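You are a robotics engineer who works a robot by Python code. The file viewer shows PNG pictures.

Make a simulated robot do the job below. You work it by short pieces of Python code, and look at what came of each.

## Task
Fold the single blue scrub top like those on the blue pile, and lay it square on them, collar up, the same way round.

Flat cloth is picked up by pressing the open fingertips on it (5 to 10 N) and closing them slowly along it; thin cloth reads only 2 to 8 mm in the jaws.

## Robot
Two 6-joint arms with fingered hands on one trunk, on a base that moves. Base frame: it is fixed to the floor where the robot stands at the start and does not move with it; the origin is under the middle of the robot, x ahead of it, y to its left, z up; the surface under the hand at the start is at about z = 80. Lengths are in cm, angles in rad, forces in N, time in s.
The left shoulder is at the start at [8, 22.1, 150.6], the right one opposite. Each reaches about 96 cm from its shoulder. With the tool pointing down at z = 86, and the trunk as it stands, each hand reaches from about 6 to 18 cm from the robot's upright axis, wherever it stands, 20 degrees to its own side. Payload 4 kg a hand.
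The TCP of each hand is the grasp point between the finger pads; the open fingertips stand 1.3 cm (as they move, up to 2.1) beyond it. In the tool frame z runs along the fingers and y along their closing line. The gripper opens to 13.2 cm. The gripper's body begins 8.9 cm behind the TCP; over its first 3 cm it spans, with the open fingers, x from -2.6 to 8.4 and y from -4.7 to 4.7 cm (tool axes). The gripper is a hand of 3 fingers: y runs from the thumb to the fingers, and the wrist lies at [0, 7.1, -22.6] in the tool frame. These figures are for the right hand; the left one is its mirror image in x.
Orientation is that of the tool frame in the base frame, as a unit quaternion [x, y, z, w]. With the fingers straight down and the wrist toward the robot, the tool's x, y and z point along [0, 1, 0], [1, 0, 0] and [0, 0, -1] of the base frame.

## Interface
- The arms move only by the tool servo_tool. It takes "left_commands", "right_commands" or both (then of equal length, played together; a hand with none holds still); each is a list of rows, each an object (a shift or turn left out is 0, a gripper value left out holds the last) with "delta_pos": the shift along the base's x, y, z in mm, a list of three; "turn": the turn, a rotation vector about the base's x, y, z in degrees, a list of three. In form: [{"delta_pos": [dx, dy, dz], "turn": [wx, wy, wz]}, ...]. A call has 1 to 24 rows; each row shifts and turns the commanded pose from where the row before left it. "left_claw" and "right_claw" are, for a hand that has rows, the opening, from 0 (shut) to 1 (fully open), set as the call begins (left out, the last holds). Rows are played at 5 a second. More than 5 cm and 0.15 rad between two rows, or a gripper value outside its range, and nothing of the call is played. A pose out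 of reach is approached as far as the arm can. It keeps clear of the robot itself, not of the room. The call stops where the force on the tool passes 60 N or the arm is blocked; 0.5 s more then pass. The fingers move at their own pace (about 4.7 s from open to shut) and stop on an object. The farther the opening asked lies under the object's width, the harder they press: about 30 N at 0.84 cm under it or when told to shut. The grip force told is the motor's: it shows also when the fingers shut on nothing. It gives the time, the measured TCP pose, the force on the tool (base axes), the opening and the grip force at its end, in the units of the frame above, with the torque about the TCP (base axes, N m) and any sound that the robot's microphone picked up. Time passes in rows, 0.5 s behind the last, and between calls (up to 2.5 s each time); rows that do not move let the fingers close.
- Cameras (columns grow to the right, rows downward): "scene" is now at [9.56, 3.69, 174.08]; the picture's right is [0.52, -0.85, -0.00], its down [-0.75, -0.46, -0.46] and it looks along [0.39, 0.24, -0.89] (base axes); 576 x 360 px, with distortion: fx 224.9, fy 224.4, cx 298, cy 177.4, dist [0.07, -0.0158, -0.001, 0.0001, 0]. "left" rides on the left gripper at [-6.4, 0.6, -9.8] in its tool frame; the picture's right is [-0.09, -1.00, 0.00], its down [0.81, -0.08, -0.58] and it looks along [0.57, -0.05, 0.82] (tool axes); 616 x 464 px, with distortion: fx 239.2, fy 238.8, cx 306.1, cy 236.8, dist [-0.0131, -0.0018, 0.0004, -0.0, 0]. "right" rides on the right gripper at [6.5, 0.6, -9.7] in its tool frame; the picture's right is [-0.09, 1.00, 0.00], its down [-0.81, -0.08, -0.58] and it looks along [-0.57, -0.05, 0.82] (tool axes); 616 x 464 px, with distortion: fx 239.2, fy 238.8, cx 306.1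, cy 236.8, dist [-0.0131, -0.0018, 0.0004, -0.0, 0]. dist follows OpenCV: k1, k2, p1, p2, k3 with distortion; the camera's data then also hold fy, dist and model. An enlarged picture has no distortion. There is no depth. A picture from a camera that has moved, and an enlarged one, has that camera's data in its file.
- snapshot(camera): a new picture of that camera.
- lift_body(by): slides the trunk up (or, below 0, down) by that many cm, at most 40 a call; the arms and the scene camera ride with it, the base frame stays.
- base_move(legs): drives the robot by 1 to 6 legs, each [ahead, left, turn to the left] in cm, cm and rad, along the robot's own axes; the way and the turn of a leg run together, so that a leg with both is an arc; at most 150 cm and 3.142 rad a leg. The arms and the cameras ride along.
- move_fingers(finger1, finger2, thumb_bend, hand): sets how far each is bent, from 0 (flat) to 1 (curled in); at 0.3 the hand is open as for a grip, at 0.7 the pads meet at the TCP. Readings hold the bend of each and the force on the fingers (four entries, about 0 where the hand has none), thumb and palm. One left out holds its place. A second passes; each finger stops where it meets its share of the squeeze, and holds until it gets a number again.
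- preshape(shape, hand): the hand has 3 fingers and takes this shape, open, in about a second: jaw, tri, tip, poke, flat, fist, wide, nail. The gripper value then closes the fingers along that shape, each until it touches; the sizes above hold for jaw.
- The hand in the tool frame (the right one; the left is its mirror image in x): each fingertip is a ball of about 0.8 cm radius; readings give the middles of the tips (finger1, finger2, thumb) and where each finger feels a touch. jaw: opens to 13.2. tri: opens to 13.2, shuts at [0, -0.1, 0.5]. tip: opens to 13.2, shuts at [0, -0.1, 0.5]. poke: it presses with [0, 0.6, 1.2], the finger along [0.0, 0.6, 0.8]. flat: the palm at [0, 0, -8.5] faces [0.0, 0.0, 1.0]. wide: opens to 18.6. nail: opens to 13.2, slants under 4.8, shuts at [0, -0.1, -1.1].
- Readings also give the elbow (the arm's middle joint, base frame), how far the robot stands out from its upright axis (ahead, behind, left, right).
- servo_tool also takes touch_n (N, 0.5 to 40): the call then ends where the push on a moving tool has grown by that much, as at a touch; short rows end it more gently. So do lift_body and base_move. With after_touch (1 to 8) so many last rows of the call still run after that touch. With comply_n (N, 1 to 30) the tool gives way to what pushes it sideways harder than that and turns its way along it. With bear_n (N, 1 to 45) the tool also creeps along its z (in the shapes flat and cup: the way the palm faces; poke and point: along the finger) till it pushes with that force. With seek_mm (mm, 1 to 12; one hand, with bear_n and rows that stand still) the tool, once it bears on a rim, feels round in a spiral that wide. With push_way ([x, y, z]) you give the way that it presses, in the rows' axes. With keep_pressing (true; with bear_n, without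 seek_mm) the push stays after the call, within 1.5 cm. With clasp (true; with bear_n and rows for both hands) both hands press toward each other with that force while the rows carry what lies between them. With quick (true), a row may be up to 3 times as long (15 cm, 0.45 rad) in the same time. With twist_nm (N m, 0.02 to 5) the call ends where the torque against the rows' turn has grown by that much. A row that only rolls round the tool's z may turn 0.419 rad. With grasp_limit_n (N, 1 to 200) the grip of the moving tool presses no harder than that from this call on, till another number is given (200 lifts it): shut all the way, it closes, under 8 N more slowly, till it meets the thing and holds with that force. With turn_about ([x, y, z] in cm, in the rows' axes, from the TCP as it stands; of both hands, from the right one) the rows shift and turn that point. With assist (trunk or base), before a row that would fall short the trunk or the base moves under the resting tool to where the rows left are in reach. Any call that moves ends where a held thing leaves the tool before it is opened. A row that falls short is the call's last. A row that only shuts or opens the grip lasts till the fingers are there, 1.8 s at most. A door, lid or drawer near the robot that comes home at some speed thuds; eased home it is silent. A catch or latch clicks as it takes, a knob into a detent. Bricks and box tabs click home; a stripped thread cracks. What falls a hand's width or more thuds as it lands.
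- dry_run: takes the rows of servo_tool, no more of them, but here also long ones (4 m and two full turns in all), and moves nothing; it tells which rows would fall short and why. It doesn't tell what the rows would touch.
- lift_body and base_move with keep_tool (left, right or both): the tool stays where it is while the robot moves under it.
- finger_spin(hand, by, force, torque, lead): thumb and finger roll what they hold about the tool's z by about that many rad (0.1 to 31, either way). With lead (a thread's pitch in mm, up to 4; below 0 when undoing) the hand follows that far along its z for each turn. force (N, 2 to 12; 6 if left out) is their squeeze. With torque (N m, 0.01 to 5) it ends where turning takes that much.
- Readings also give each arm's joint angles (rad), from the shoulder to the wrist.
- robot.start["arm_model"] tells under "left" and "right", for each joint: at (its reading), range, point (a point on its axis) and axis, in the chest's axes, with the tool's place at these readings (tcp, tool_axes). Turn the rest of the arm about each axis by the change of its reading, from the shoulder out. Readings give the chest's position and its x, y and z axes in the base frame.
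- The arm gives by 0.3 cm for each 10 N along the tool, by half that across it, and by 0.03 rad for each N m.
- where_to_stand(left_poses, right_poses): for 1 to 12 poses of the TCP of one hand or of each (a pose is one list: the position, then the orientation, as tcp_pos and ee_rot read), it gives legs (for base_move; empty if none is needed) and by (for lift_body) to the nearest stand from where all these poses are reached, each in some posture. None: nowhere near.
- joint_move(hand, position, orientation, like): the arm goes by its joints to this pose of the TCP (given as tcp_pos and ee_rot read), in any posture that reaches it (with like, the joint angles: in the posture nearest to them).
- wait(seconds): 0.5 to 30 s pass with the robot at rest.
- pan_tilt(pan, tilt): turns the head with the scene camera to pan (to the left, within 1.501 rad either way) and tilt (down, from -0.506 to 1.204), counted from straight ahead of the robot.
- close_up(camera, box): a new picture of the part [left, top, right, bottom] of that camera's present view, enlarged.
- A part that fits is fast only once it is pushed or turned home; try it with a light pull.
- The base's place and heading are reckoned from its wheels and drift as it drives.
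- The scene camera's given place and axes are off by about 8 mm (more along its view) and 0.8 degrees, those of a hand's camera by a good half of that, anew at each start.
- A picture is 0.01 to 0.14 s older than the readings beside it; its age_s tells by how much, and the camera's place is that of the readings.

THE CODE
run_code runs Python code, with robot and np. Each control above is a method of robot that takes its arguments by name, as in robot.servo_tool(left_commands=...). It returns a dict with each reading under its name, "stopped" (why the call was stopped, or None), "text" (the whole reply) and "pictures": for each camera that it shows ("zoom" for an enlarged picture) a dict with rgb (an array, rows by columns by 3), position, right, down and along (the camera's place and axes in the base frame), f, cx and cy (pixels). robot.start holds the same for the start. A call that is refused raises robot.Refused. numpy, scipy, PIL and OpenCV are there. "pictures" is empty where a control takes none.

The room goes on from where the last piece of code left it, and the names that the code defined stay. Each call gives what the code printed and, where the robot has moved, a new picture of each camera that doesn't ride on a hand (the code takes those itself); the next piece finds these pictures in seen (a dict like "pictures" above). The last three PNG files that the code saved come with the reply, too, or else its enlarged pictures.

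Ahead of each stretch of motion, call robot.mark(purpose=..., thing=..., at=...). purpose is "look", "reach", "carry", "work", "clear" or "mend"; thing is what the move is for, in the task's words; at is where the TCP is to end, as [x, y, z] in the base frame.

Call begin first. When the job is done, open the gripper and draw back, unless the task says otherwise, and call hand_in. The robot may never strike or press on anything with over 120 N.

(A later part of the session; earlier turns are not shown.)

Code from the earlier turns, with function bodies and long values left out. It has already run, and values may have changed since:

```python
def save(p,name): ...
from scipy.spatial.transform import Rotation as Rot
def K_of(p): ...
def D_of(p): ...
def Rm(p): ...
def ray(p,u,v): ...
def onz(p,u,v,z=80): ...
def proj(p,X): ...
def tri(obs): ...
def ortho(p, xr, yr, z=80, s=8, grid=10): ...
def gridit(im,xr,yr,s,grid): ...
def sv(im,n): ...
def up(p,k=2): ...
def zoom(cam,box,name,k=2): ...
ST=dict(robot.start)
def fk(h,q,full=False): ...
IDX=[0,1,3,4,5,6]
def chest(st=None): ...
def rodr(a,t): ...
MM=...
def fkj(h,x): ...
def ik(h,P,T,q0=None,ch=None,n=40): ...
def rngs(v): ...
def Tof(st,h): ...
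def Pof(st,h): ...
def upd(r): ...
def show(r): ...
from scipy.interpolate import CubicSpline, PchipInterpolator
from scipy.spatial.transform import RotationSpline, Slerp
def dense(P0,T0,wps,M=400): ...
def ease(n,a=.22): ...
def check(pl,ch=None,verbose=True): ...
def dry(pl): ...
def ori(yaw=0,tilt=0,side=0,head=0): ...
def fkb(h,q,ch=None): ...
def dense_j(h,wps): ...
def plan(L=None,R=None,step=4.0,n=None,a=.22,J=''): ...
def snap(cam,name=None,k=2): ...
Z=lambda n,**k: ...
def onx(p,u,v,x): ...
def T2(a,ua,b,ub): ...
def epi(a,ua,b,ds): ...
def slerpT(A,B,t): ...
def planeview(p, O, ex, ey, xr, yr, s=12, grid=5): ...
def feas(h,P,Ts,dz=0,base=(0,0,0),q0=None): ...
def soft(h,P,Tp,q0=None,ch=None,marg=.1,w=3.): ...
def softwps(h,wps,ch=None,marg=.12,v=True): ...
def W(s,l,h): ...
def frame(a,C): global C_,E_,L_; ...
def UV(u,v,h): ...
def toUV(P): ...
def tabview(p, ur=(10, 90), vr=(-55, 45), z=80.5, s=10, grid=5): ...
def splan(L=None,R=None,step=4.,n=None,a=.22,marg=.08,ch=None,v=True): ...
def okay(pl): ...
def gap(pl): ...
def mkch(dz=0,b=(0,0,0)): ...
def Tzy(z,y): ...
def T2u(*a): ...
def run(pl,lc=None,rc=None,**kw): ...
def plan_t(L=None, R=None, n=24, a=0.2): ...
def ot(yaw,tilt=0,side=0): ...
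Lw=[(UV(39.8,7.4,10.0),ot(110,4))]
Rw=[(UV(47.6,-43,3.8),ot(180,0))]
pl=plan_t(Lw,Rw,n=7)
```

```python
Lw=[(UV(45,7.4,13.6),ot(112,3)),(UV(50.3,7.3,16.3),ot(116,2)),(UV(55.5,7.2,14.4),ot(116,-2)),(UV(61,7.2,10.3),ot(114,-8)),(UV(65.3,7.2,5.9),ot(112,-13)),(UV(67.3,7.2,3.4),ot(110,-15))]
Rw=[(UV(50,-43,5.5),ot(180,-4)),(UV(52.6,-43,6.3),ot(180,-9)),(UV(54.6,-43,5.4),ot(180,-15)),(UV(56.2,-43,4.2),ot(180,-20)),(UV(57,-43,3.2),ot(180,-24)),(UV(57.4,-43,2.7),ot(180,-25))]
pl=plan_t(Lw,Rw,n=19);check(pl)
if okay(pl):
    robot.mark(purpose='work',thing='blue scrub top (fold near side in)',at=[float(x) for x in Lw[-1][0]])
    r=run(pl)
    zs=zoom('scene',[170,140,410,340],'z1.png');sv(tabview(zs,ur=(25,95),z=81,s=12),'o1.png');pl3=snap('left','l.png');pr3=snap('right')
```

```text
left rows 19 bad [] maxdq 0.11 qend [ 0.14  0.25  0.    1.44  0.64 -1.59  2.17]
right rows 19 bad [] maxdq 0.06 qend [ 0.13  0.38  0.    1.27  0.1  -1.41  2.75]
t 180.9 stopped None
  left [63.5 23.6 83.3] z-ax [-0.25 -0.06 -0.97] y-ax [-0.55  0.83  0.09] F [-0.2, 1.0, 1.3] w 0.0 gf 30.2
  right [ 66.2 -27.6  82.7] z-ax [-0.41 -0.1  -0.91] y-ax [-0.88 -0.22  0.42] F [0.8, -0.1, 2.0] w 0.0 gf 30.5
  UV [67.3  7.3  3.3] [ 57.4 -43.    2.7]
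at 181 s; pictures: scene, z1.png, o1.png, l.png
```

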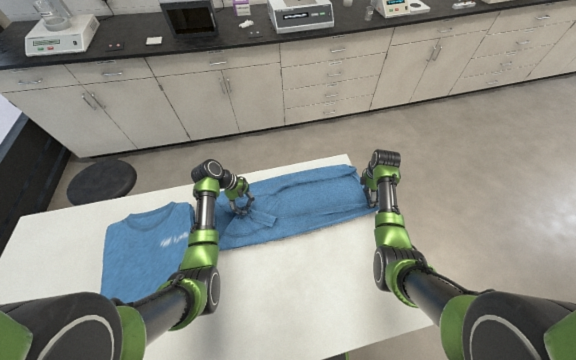

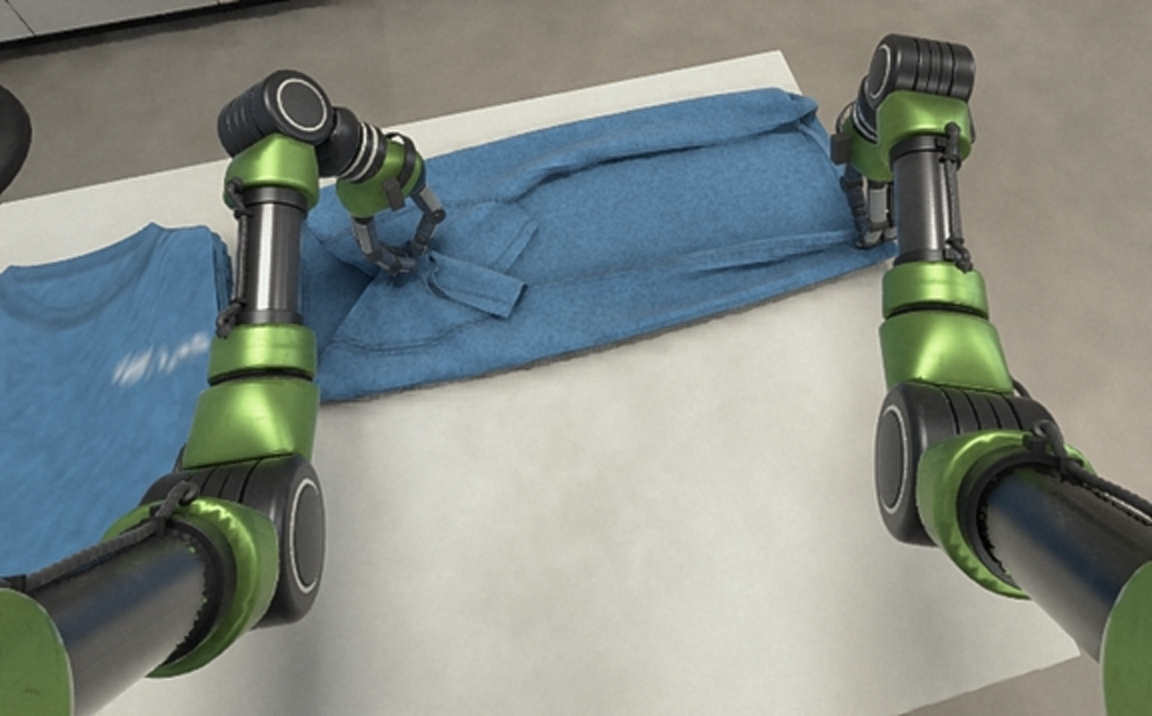

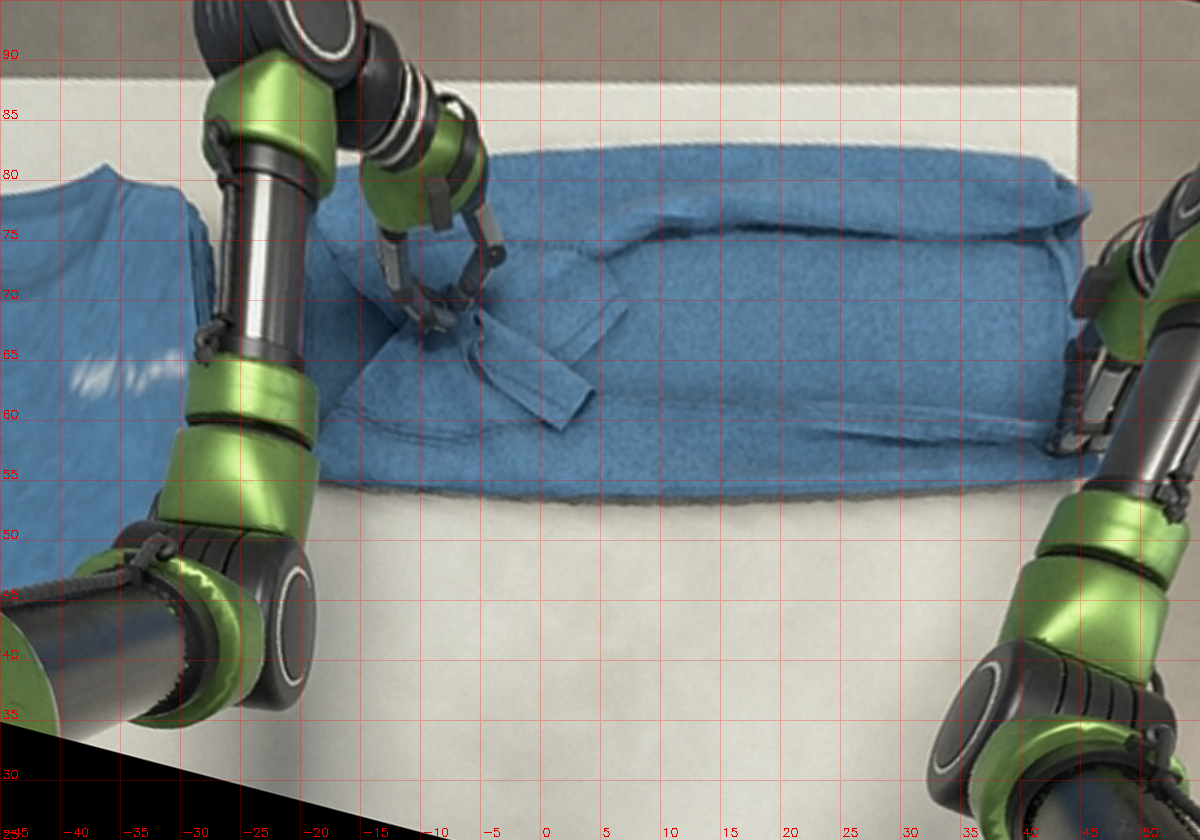

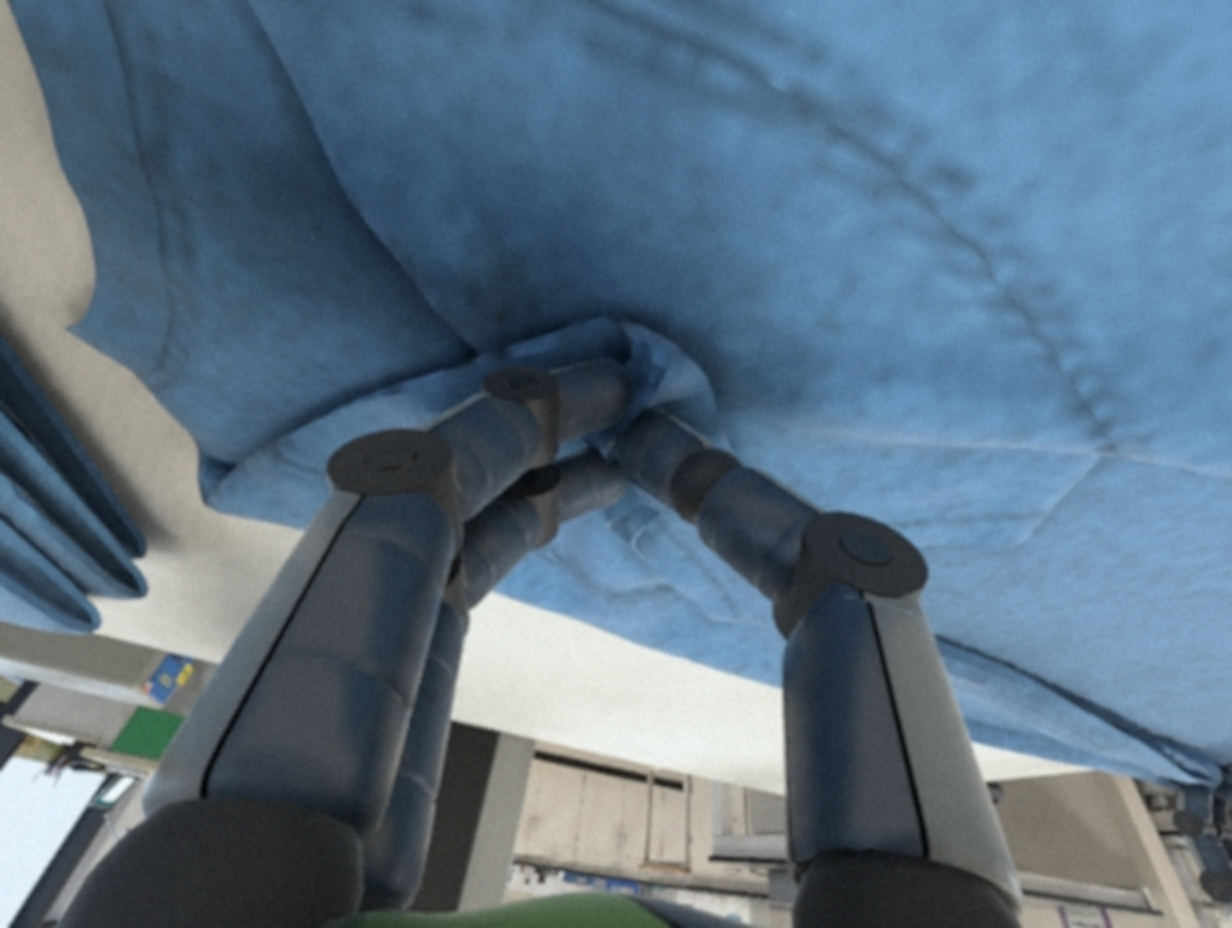

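```python
robot.mark(purpose='clear',thing='blue scrub top (near flap)',at=[float(x) for x in UV(69,7.5,10)])
r=robot.servo_tool(left_commands=[dict(delta_pos=[1.5,.4,0.5])]*5,right_commands=[dict(delta_pos=[1.5,.4,1.6])]*5,left_claw=.2,right_claw=.2);upd(r)
pl=plan_t([(UV(69,7.3,6),None),(UV(70,6,11),ot(110,0))],[(UV(59.3,-43.3,5),None),(UV(59.5,-44,9),ot(175,-15))],n=6);check(pl)
r=run(pl)
zs=zoom('scene',[170,140,410,340],'z1.png');sv(tabview(zs,ur=(25,95),z=81,s=12),'o1.png');pl3=snap('left');pr3=snap('right','r.png')
```

```text
left rows 6 bad [] maxdq 0.08 qend [ 0.1   0.19  0.    1.75  0.6  -1.56  2.19]
right rows 6 bad [] maxdq 0.07 qend [ 0.16  0.34  0.    1.52  0.12 -1.44  2.82]
t 185.0 stopped None
  left [66.3 23.  91. ] z-ax [ 0.  0. -1.] y-ax [-0.56  0.83 -0.  ] F [0.0, 1.3, 0.0] w 2.65 gf 0.0
  right [ 68.5 -28.1  89. ] z-ax [-0.25 -0.06 -0.97] y-ax [-0.95 -0.16  0.26] F [1.0, -0.1, 0.2] w 2.57 gf 0.1
  UV [69.9  6.  11. ] [ 59.5 -44.    9. ]
at 185 s; pictures: scene, z1.png, o1.png, r.png
```

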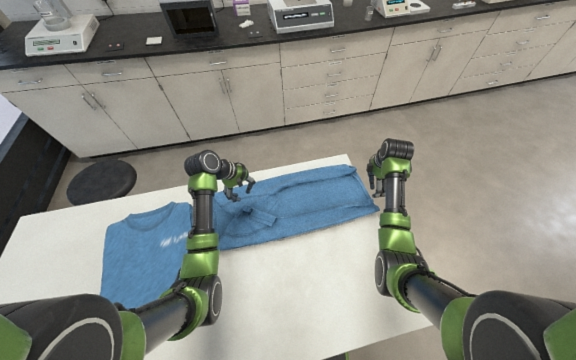

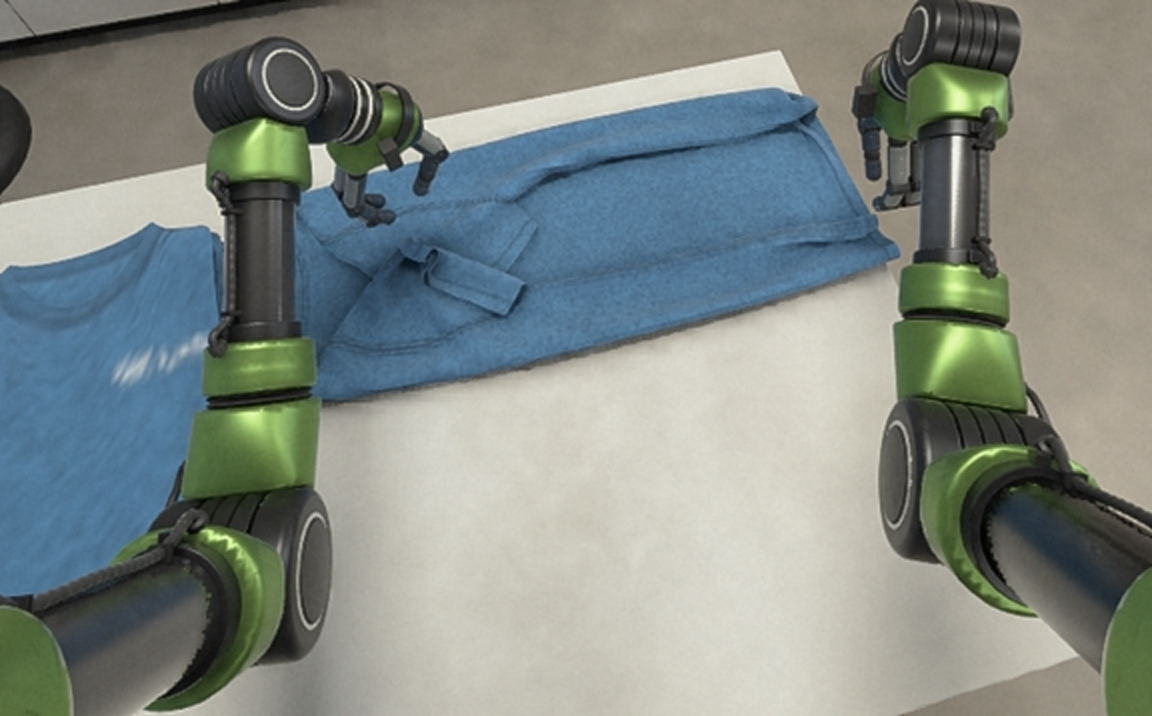

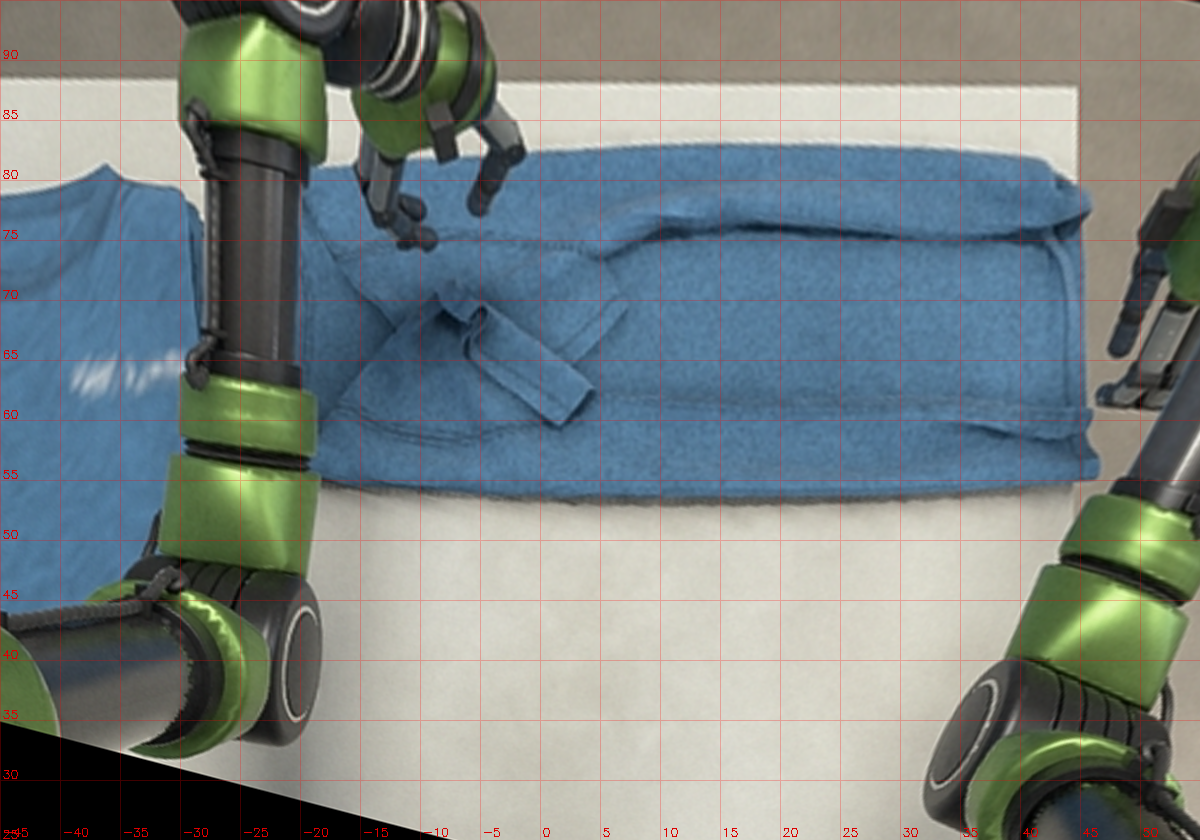

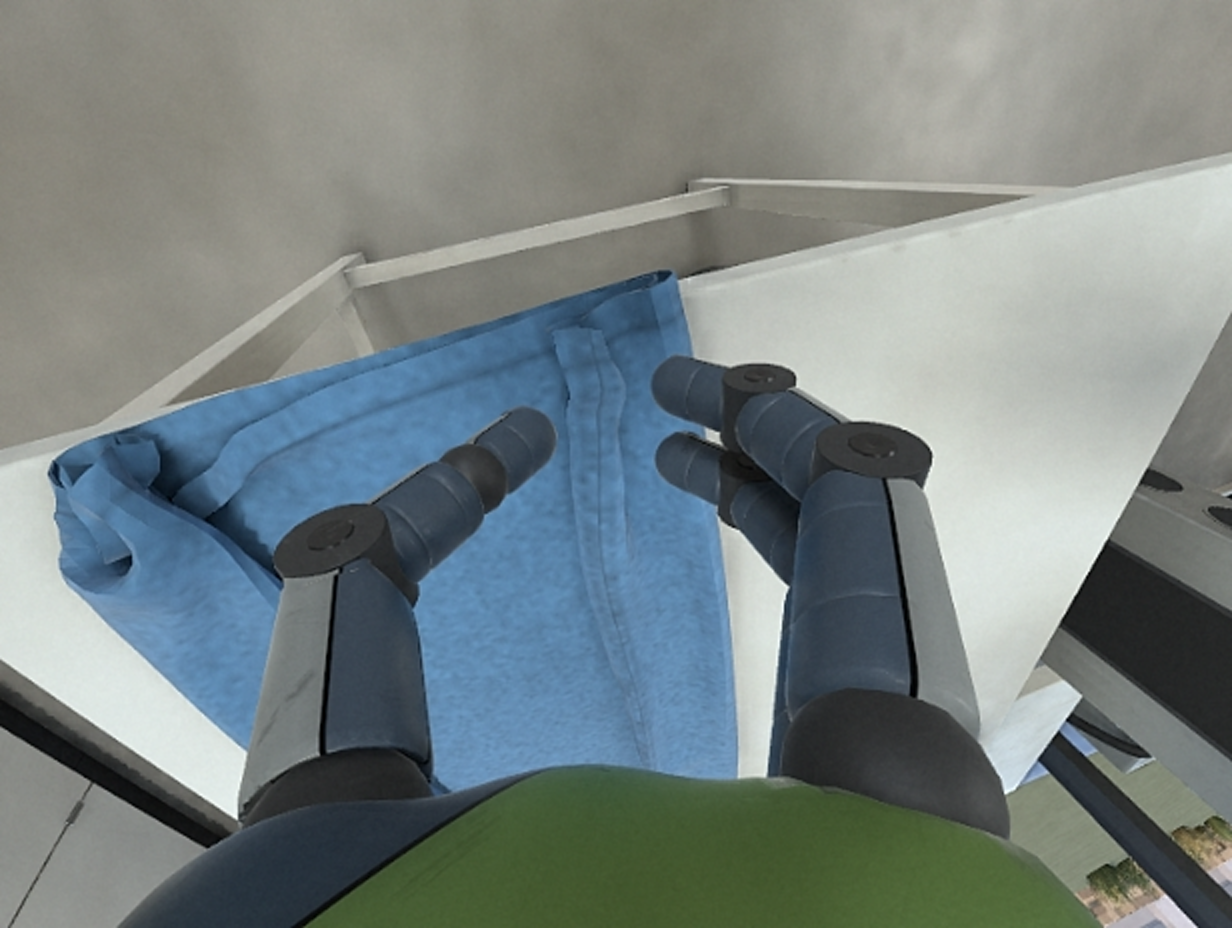

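```python
import inspect, time
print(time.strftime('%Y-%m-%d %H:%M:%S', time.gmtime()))
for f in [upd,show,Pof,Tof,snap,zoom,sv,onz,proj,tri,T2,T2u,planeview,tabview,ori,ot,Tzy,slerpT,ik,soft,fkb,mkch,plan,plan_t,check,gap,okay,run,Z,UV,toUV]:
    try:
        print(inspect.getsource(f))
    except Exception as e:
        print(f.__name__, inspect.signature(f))
p0=snap('scene','s0')
print({k:v for k,v in ST.items() if k not in ('pictures','text')})
```

```text
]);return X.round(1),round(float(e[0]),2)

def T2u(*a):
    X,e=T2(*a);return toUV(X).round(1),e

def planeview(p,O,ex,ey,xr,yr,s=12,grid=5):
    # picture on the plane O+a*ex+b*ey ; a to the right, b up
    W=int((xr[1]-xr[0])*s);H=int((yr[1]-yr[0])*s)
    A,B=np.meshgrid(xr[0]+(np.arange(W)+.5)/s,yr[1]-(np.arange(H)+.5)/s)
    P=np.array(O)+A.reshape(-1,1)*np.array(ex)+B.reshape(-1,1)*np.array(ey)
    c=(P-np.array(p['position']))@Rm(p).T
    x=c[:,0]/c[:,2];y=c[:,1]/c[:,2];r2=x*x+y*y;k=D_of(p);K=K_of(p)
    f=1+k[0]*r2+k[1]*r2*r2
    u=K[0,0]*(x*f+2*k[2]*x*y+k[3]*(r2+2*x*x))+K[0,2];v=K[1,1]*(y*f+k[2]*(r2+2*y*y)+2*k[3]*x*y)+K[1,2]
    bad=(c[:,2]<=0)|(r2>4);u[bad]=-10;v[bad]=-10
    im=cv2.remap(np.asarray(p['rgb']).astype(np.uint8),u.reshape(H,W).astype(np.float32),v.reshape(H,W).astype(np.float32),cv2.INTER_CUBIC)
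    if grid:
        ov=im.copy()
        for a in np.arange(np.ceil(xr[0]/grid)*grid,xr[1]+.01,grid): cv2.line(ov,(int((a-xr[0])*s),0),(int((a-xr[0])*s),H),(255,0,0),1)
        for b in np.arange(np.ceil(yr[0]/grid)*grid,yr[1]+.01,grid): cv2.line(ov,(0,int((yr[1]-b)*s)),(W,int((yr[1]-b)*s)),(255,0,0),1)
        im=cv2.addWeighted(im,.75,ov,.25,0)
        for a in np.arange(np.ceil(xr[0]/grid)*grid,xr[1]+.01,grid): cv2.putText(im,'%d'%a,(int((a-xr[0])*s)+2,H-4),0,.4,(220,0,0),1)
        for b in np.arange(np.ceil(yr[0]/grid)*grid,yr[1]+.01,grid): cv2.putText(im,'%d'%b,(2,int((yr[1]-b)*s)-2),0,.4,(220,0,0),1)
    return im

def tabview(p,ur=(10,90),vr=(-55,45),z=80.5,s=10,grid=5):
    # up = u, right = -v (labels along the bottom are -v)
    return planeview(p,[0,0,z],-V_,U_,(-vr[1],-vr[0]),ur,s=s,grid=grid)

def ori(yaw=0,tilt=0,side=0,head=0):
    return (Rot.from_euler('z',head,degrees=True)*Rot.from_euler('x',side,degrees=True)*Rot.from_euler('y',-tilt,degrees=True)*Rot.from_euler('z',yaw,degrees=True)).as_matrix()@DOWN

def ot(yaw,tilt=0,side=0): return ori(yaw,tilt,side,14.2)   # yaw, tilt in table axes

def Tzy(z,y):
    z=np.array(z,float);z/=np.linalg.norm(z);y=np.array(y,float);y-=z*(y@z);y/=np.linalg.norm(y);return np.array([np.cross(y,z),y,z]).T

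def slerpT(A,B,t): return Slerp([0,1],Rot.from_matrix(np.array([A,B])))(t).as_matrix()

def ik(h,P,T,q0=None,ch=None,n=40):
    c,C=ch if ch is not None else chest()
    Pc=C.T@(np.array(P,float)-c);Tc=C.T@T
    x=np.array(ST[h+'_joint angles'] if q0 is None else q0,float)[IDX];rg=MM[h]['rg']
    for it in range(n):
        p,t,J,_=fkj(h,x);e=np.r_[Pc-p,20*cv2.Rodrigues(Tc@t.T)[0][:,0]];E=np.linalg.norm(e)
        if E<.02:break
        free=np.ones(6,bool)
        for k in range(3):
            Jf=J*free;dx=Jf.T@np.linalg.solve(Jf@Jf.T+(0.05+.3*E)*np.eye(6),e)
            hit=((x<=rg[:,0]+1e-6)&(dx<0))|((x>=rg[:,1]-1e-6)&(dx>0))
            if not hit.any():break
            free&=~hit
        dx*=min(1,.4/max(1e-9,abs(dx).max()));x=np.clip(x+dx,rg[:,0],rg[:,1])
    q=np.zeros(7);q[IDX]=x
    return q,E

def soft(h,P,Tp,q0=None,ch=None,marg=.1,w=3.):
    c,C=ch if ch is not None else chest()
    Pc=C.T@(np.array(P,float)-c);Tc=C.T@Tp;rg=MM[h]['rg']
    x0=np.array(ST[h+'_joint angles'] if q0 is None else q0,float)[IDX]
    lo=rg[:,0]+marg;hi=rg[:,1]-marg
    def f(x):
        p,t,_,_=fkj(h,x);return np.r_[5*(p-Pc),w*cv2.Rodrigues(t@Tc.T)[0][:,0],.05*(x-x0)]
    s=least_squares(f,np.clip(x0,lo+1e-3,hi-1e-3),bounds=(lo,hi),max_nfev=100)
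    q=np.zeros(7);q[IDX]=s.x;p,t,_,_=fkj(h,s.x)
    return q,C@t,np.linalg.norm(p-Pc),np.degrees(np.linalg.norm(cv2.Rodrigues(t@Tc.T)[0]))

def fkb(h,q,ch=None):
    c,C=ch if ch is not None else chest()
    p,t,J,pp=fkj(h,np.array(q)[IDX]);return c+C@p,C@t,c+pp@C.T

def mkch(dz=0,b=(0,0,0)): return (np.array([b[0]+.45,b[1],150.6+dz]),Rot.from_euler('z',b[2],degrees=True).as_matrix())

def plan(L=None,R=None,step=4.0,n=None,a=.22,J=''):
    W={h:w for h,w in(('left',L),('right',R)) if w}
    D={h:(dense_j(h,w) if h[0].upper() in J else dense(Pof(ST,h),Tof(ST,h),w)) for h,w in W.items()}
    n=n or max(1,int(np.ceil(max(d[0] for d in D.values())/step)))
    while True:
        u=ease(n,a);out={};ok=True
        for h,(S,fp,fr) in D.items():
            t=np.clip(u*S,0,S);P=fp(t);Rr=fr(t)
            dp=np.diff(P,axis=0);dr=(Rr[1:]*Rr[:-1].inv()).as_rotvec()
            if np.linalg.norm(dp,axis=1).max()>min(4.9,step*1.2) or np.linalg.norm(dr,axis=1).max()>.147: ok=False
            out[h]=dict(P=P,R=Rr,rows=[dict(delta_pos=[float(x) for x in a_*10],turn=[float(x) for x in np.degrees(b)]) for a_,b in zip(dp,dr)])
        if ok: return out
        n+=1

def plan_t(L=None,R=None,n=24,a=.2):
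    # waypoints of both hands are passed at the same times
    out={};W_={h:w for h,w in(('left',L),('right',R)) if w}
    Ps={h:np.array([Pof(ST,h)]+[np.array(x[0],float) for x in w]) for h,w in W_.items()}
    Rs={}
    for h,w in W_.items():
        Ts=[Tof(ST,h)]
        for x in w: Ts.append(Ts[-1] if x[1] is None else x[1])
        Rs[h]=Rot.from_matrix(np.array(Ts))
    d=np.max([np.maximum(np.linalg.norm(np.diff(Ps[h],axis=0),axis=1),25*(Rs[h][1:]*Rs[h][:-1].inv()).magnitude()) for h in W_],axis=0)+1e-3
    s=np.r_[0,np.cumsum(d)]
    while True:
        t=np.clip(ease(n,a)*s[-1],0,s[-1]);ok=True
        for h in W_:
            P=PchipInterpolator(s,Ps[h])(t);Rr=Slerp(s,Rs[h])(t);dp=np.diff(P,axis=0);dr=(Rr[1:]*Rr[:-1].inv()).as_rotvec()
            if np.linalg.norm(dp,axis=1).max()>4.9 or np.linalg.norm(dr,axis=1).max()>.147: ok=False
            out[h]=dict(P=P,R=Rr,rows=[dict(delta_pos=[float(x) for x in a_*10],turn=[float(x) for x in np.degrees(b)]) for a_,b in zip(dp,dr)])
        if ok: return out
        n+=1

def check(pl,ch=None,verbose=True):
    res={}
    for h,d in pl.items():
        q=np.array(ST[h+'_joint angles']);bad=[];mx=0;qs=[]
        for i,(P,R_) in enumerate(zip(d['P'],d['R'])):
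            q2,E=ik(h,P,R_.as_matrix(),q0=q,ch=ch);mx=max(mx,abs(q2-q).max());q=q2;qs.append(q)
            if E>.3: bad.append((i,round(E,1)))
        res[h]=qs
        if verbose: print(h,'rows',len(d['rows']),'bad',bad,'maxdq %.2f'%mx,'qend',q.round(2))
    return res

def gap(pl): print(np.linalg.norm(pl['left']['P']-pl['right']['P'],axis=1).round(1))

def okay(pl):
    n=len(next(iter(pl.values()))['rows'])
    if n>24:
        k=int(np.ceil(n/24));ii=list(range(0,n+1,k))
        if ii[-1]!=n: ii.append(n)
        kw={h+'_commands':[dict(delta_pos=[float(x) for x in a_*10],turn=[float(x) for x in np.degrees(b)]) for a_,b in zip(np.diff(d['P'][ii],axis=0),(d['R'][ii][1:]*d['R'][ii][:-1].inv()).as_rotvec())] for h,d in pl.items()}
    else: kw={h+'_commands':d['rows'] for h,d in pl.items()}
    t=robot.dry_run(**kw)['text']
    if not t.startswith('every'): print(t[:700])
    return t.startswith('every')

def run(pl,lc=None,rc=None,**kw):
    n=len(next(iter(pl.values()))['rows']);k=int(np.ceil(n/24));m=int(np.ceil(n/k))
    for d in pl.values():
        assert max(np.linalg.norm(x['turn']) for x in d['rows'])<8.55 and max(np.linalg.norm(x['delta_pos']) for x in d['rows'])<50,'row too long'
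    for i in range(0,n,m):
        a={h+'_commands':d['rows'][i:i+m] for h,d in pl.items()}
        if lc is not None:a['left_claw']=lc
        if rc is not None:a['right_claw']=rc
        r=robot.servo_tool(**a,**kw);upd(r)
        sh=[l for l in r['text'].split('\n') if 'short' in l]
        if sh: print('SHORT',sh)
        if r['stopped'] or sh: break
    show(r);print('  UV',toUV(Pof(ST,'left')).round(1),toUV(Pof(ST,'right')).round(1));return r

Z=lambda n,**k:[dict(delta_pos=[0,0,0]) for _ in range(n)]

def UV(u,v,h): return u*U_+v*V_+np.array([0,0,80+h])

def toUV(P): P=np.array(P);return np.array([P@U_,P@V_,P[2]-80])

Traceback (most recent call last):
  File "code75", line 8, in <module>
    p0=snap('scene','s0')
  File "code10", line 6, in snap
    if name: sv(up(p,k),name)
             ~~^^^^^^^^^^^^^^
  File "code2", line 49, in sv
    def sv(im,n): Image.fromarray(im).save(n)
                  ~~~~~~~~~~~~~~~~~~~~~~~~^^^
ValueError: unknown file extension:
at 185 s; pictures: none, as the robot has not moved
```

```python
p0=snap('scene','s0.png')
sv(tabview(p0,(10,95),(-55,65),81,9),'t0.png')
print({k:v for k,v in ST.items() if k not in ('pictures','text')})
print(MM['left']['rg'],MM['right']['rg'],IDX)
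```

```text
{'stopped': None, 'time': 185.0, 'left_tcp_pos': [66.33, 22.99, 91.0], 'left_ee_rot': [-0.292, 0.956, 0.0, 0.001], 'left_ft_force': [0.0, 1.3, 0.0], 'left_wrist_torque': [-0.23, 0.01, -0.05], 'left_grip_width': 2.65, 'left_gripper_force': 0.0, 'left_shape': 'jaw', 'left_bend': [0.62, 0.62, 0.62], 'left_finger forces': [0.0, 0.0, 0.0, 0.0, 0.0, 0.0], 'left_fingertips': [[-1.22, 2.16, 0.49], [1.21, 2.14, 0.58], [-0.02, -2.17, 0.42]], 'left_joint angles': [0.103, 0.18, 0.0, 1.775, 0.6, -1.569, 2.187], 'left_elbow': [29.0, 25.7, 104.5], 'right_tcp_pos': [68.48, -28.06, 89.01], 'right_ee_rot': [0.756, -0.641, -0.077, 0.107], 'right_ft_force': [1.0, -0.1, 0.2], 'right_wrist_torque': [0.0, 0.18, -0.02], 'right_grip_width': 2.57, 'right_gripper_force': 0.1, 'right_shape': 'jaw', 'right_bend': [0.62, 0.62, 0.62], 'right_finger forces': [0.0, 0.1, 0.0, 0.1, 0.0, 0.0], 'right_fingertips': [[1.14, 2.11, 0.68], [-1.21, 2.12, 0.63], [0.03, -2.19, 0.42]], 'right_joint angles': [0.159, 0.328, 0.0, 1.539, 0.122, -1.449, 2.813], 'right_elbow': [33.8, -22.1, 106.4], 'trunk travel left (down, up)': [-65.9, 18.1], 'robot x, y, heading': [10.67, 2.91, -0.009], 'stands out': [66.0, 29.0, 32.0, 38.0], 'chest position': [10.9, 2.62, 140.66], 'chest axes': [[1.0, -0.0073, -0.0027], [0.0073, 1.0, 0.0001], [0.0027, -0.0001, 1.0]], 'head pan, tilt': [-0.002, 0.949], 'arm_model': {'left': {'at': [-0.00175, 0.63914, 0.0, 1.02538, -0.00262, -1.85912, -0.00157], 'range': [[-1.8675, 1.8675], [-1.15192, 2.16421], [0.0, 0.0], [0.03491, 2.56563], [-2.86234, 2.86234], [-2.00713, 2.00713], [-3.00197, 3.00197]], 'point': [[7.38, 22.02, 10.41], [7.42, 22.02, 0.05], [14.16, 22.02, -8.95], [32.94, 21.99, -27.68], [44.2, 21.97, -30.39], [67.35, 21.93, -28.13], [66.02, 21.95, -35.0]], 'axis': [[-0.0039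, -0.0004, 1.0], [-0.0017, -1.0, -0.0004], [0.0, 0.0, 0.0], [-0.0017, -1.0, -0.0004], [-0.9952, 0.0017, -0.0975], [-0.0015, -1.0, -0.0031], [0.1895, -0.0033, 0.9819]], 'slides': [False, False, False, False, False, False, False], 'tcp': [72.13, 21.98, -51.28], 'tool_axes': [[0.0029, 1.0, 0.0028], [0.874, -0.0039, 0.486], [0.486, 0.001, -0.874]]}, 'right': {'at': [-0.19687, 0.98297, 0.0, 0.35378, 0.1398, -2.0197, 0.21258], 'range': [[-1.8675, 1.8675], [-1.15192, 2.16421], [0.0, 0.0], [0.03491, 2.56563], [-2.86234, 2.86234], [-2.00713, 2.00713], [-3.00197, 3.00197]], 'point': [[7.38, -22.15, 10.4], [7.42, -22.14, 0.03], [16.62, -20.31, -6.17], [40.15, -15.62, -17.47], [49.75, -13.7, -23.66], [71.96, -9.28, -28.96], [67.49, -9.27, -34.35]], 'axis': [[0.0039, 0.0004, -1.0], [0.1957, -0.9807, 0.0004], [0.0, 0.0, 0.0], [0.1957, -0.9807, 0.0004], [0.9549, 0.1904, -0.228], [0.1626, -0.9774, -0.1353], [-0.6383, 0.0003, -0.7698]], 'slides': [False, False, False, False, False, False, False], 'tcp': [65.02, -9.26, -51.56], 'tool_axes': [[-0.0003, 1.0, 0.0007], [1.0, 0.0003, 0.0058], [0.0058, 0.0007, -1.0]]}}, "left joints allow a turn about the tool's z of": [0.698, -0.698], "right joints allow a turn about the tool's z of": [0.175, -1.396], 'stopped in row 6 (right hand)': "the force on the tool changed by as much as was asked; the commanded pose now lies on the row's line, as far along as the tool got", 'left_mean force': [0.1, 1.13, 4.86], 'right_mean force': [0.47, 0.7, 4.78], 'right_touch': [None, None, [0.06, -1.19, 1.54]], 'left hand out of reach, approached as far as the arm can': 'row 4 (row 4: joint 5 at its end (1 is at the shoulder); short by 1.4 cm and 0.0 rad)', 'left_touch': [[-1.1, 0.2, 1.42], None, None]}
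[[-1.8675   1.8675 ]
 [-1.15192  2.16421]
 [ 0.03491  2.56563]
 [-2.86234  2.86234]
 [-2.00713  2.00713]
 [-3.00197  3.00197]] [[-1.8675   1.8675 ]
 [-1.15192  2.16421]
 [ 0.03491  2.56563]
 [-2.86234  2.86234]
 [-2.00713  2.00713]
 [-3.00197  3.00197]] [0, 1, 3, 4, 5, 6]
at 185 s; pictures: s0.png, t0.png
```

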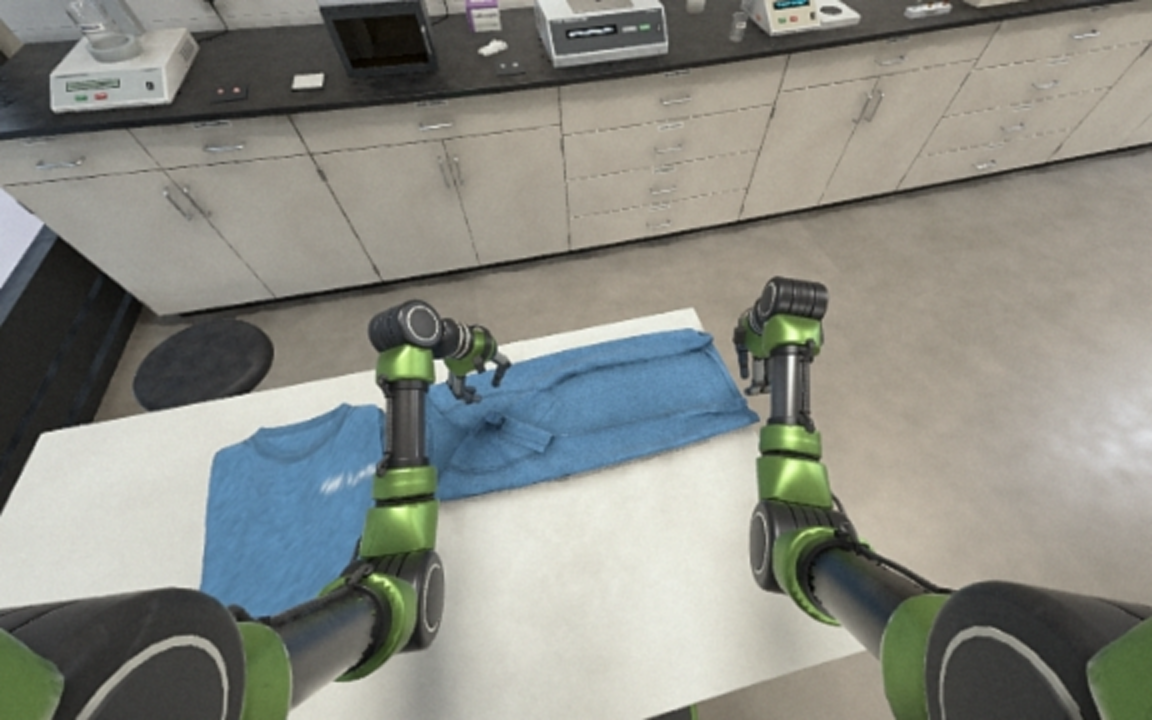

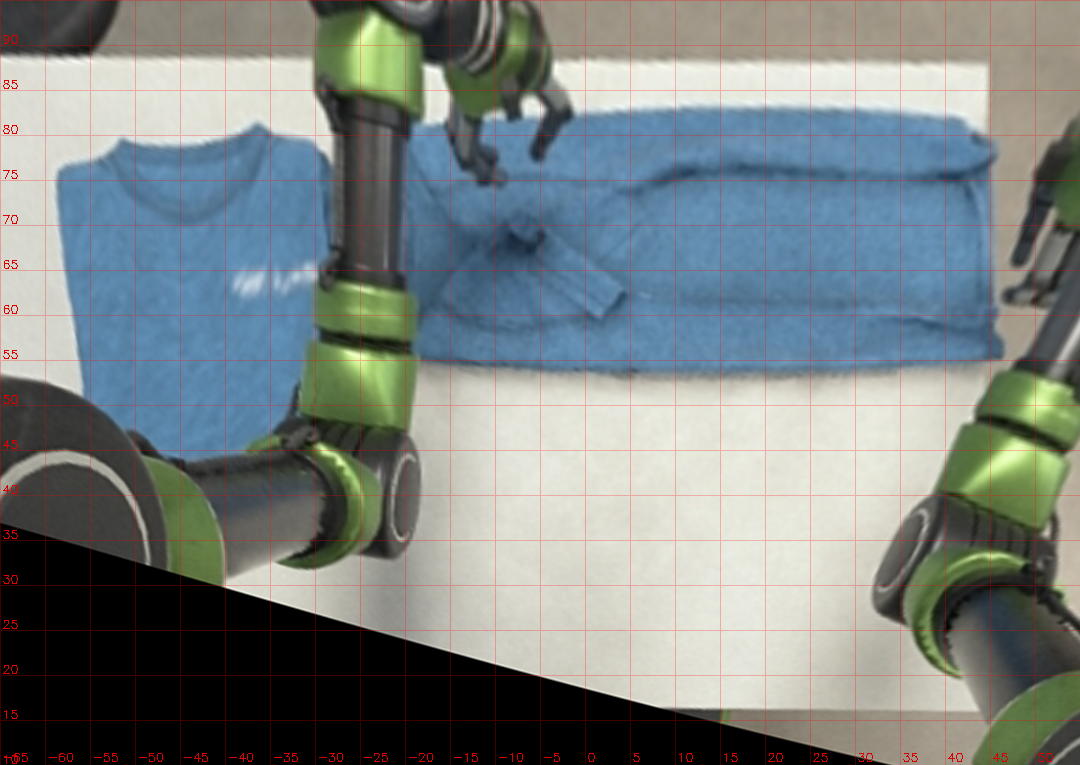

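```python
pr=snap('right','r0.png');pl_=snap('left','l0.png')
c=proj(p0,[UV(68,-42,1)])[0];print(c)
zh=zoom('scene',[c[0]-48,c[1]-34,c[0]+48,c[1]+34],'zh.png')
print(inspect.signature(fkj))
q=np.array(ST['left_joint angles']);print(fkb('left',q)[2].round(1))
q=np.array(ST['right_joint angles']);print(fkb('right',q)[2].round(1))
```

```text
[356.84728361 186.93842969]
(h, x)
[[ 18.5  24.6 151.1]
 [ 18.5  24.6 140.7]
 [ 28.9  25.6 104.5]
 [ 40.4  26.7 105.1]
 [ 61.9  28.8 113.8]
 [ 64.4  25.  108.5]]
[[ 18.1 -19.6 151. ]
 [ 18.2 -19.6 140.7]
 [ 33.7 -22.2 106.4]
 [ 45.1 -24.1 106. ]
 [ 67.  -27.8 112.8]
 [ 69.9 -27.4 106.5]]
at 185 s; pictures: r0.png, l0.png, zh.png
```

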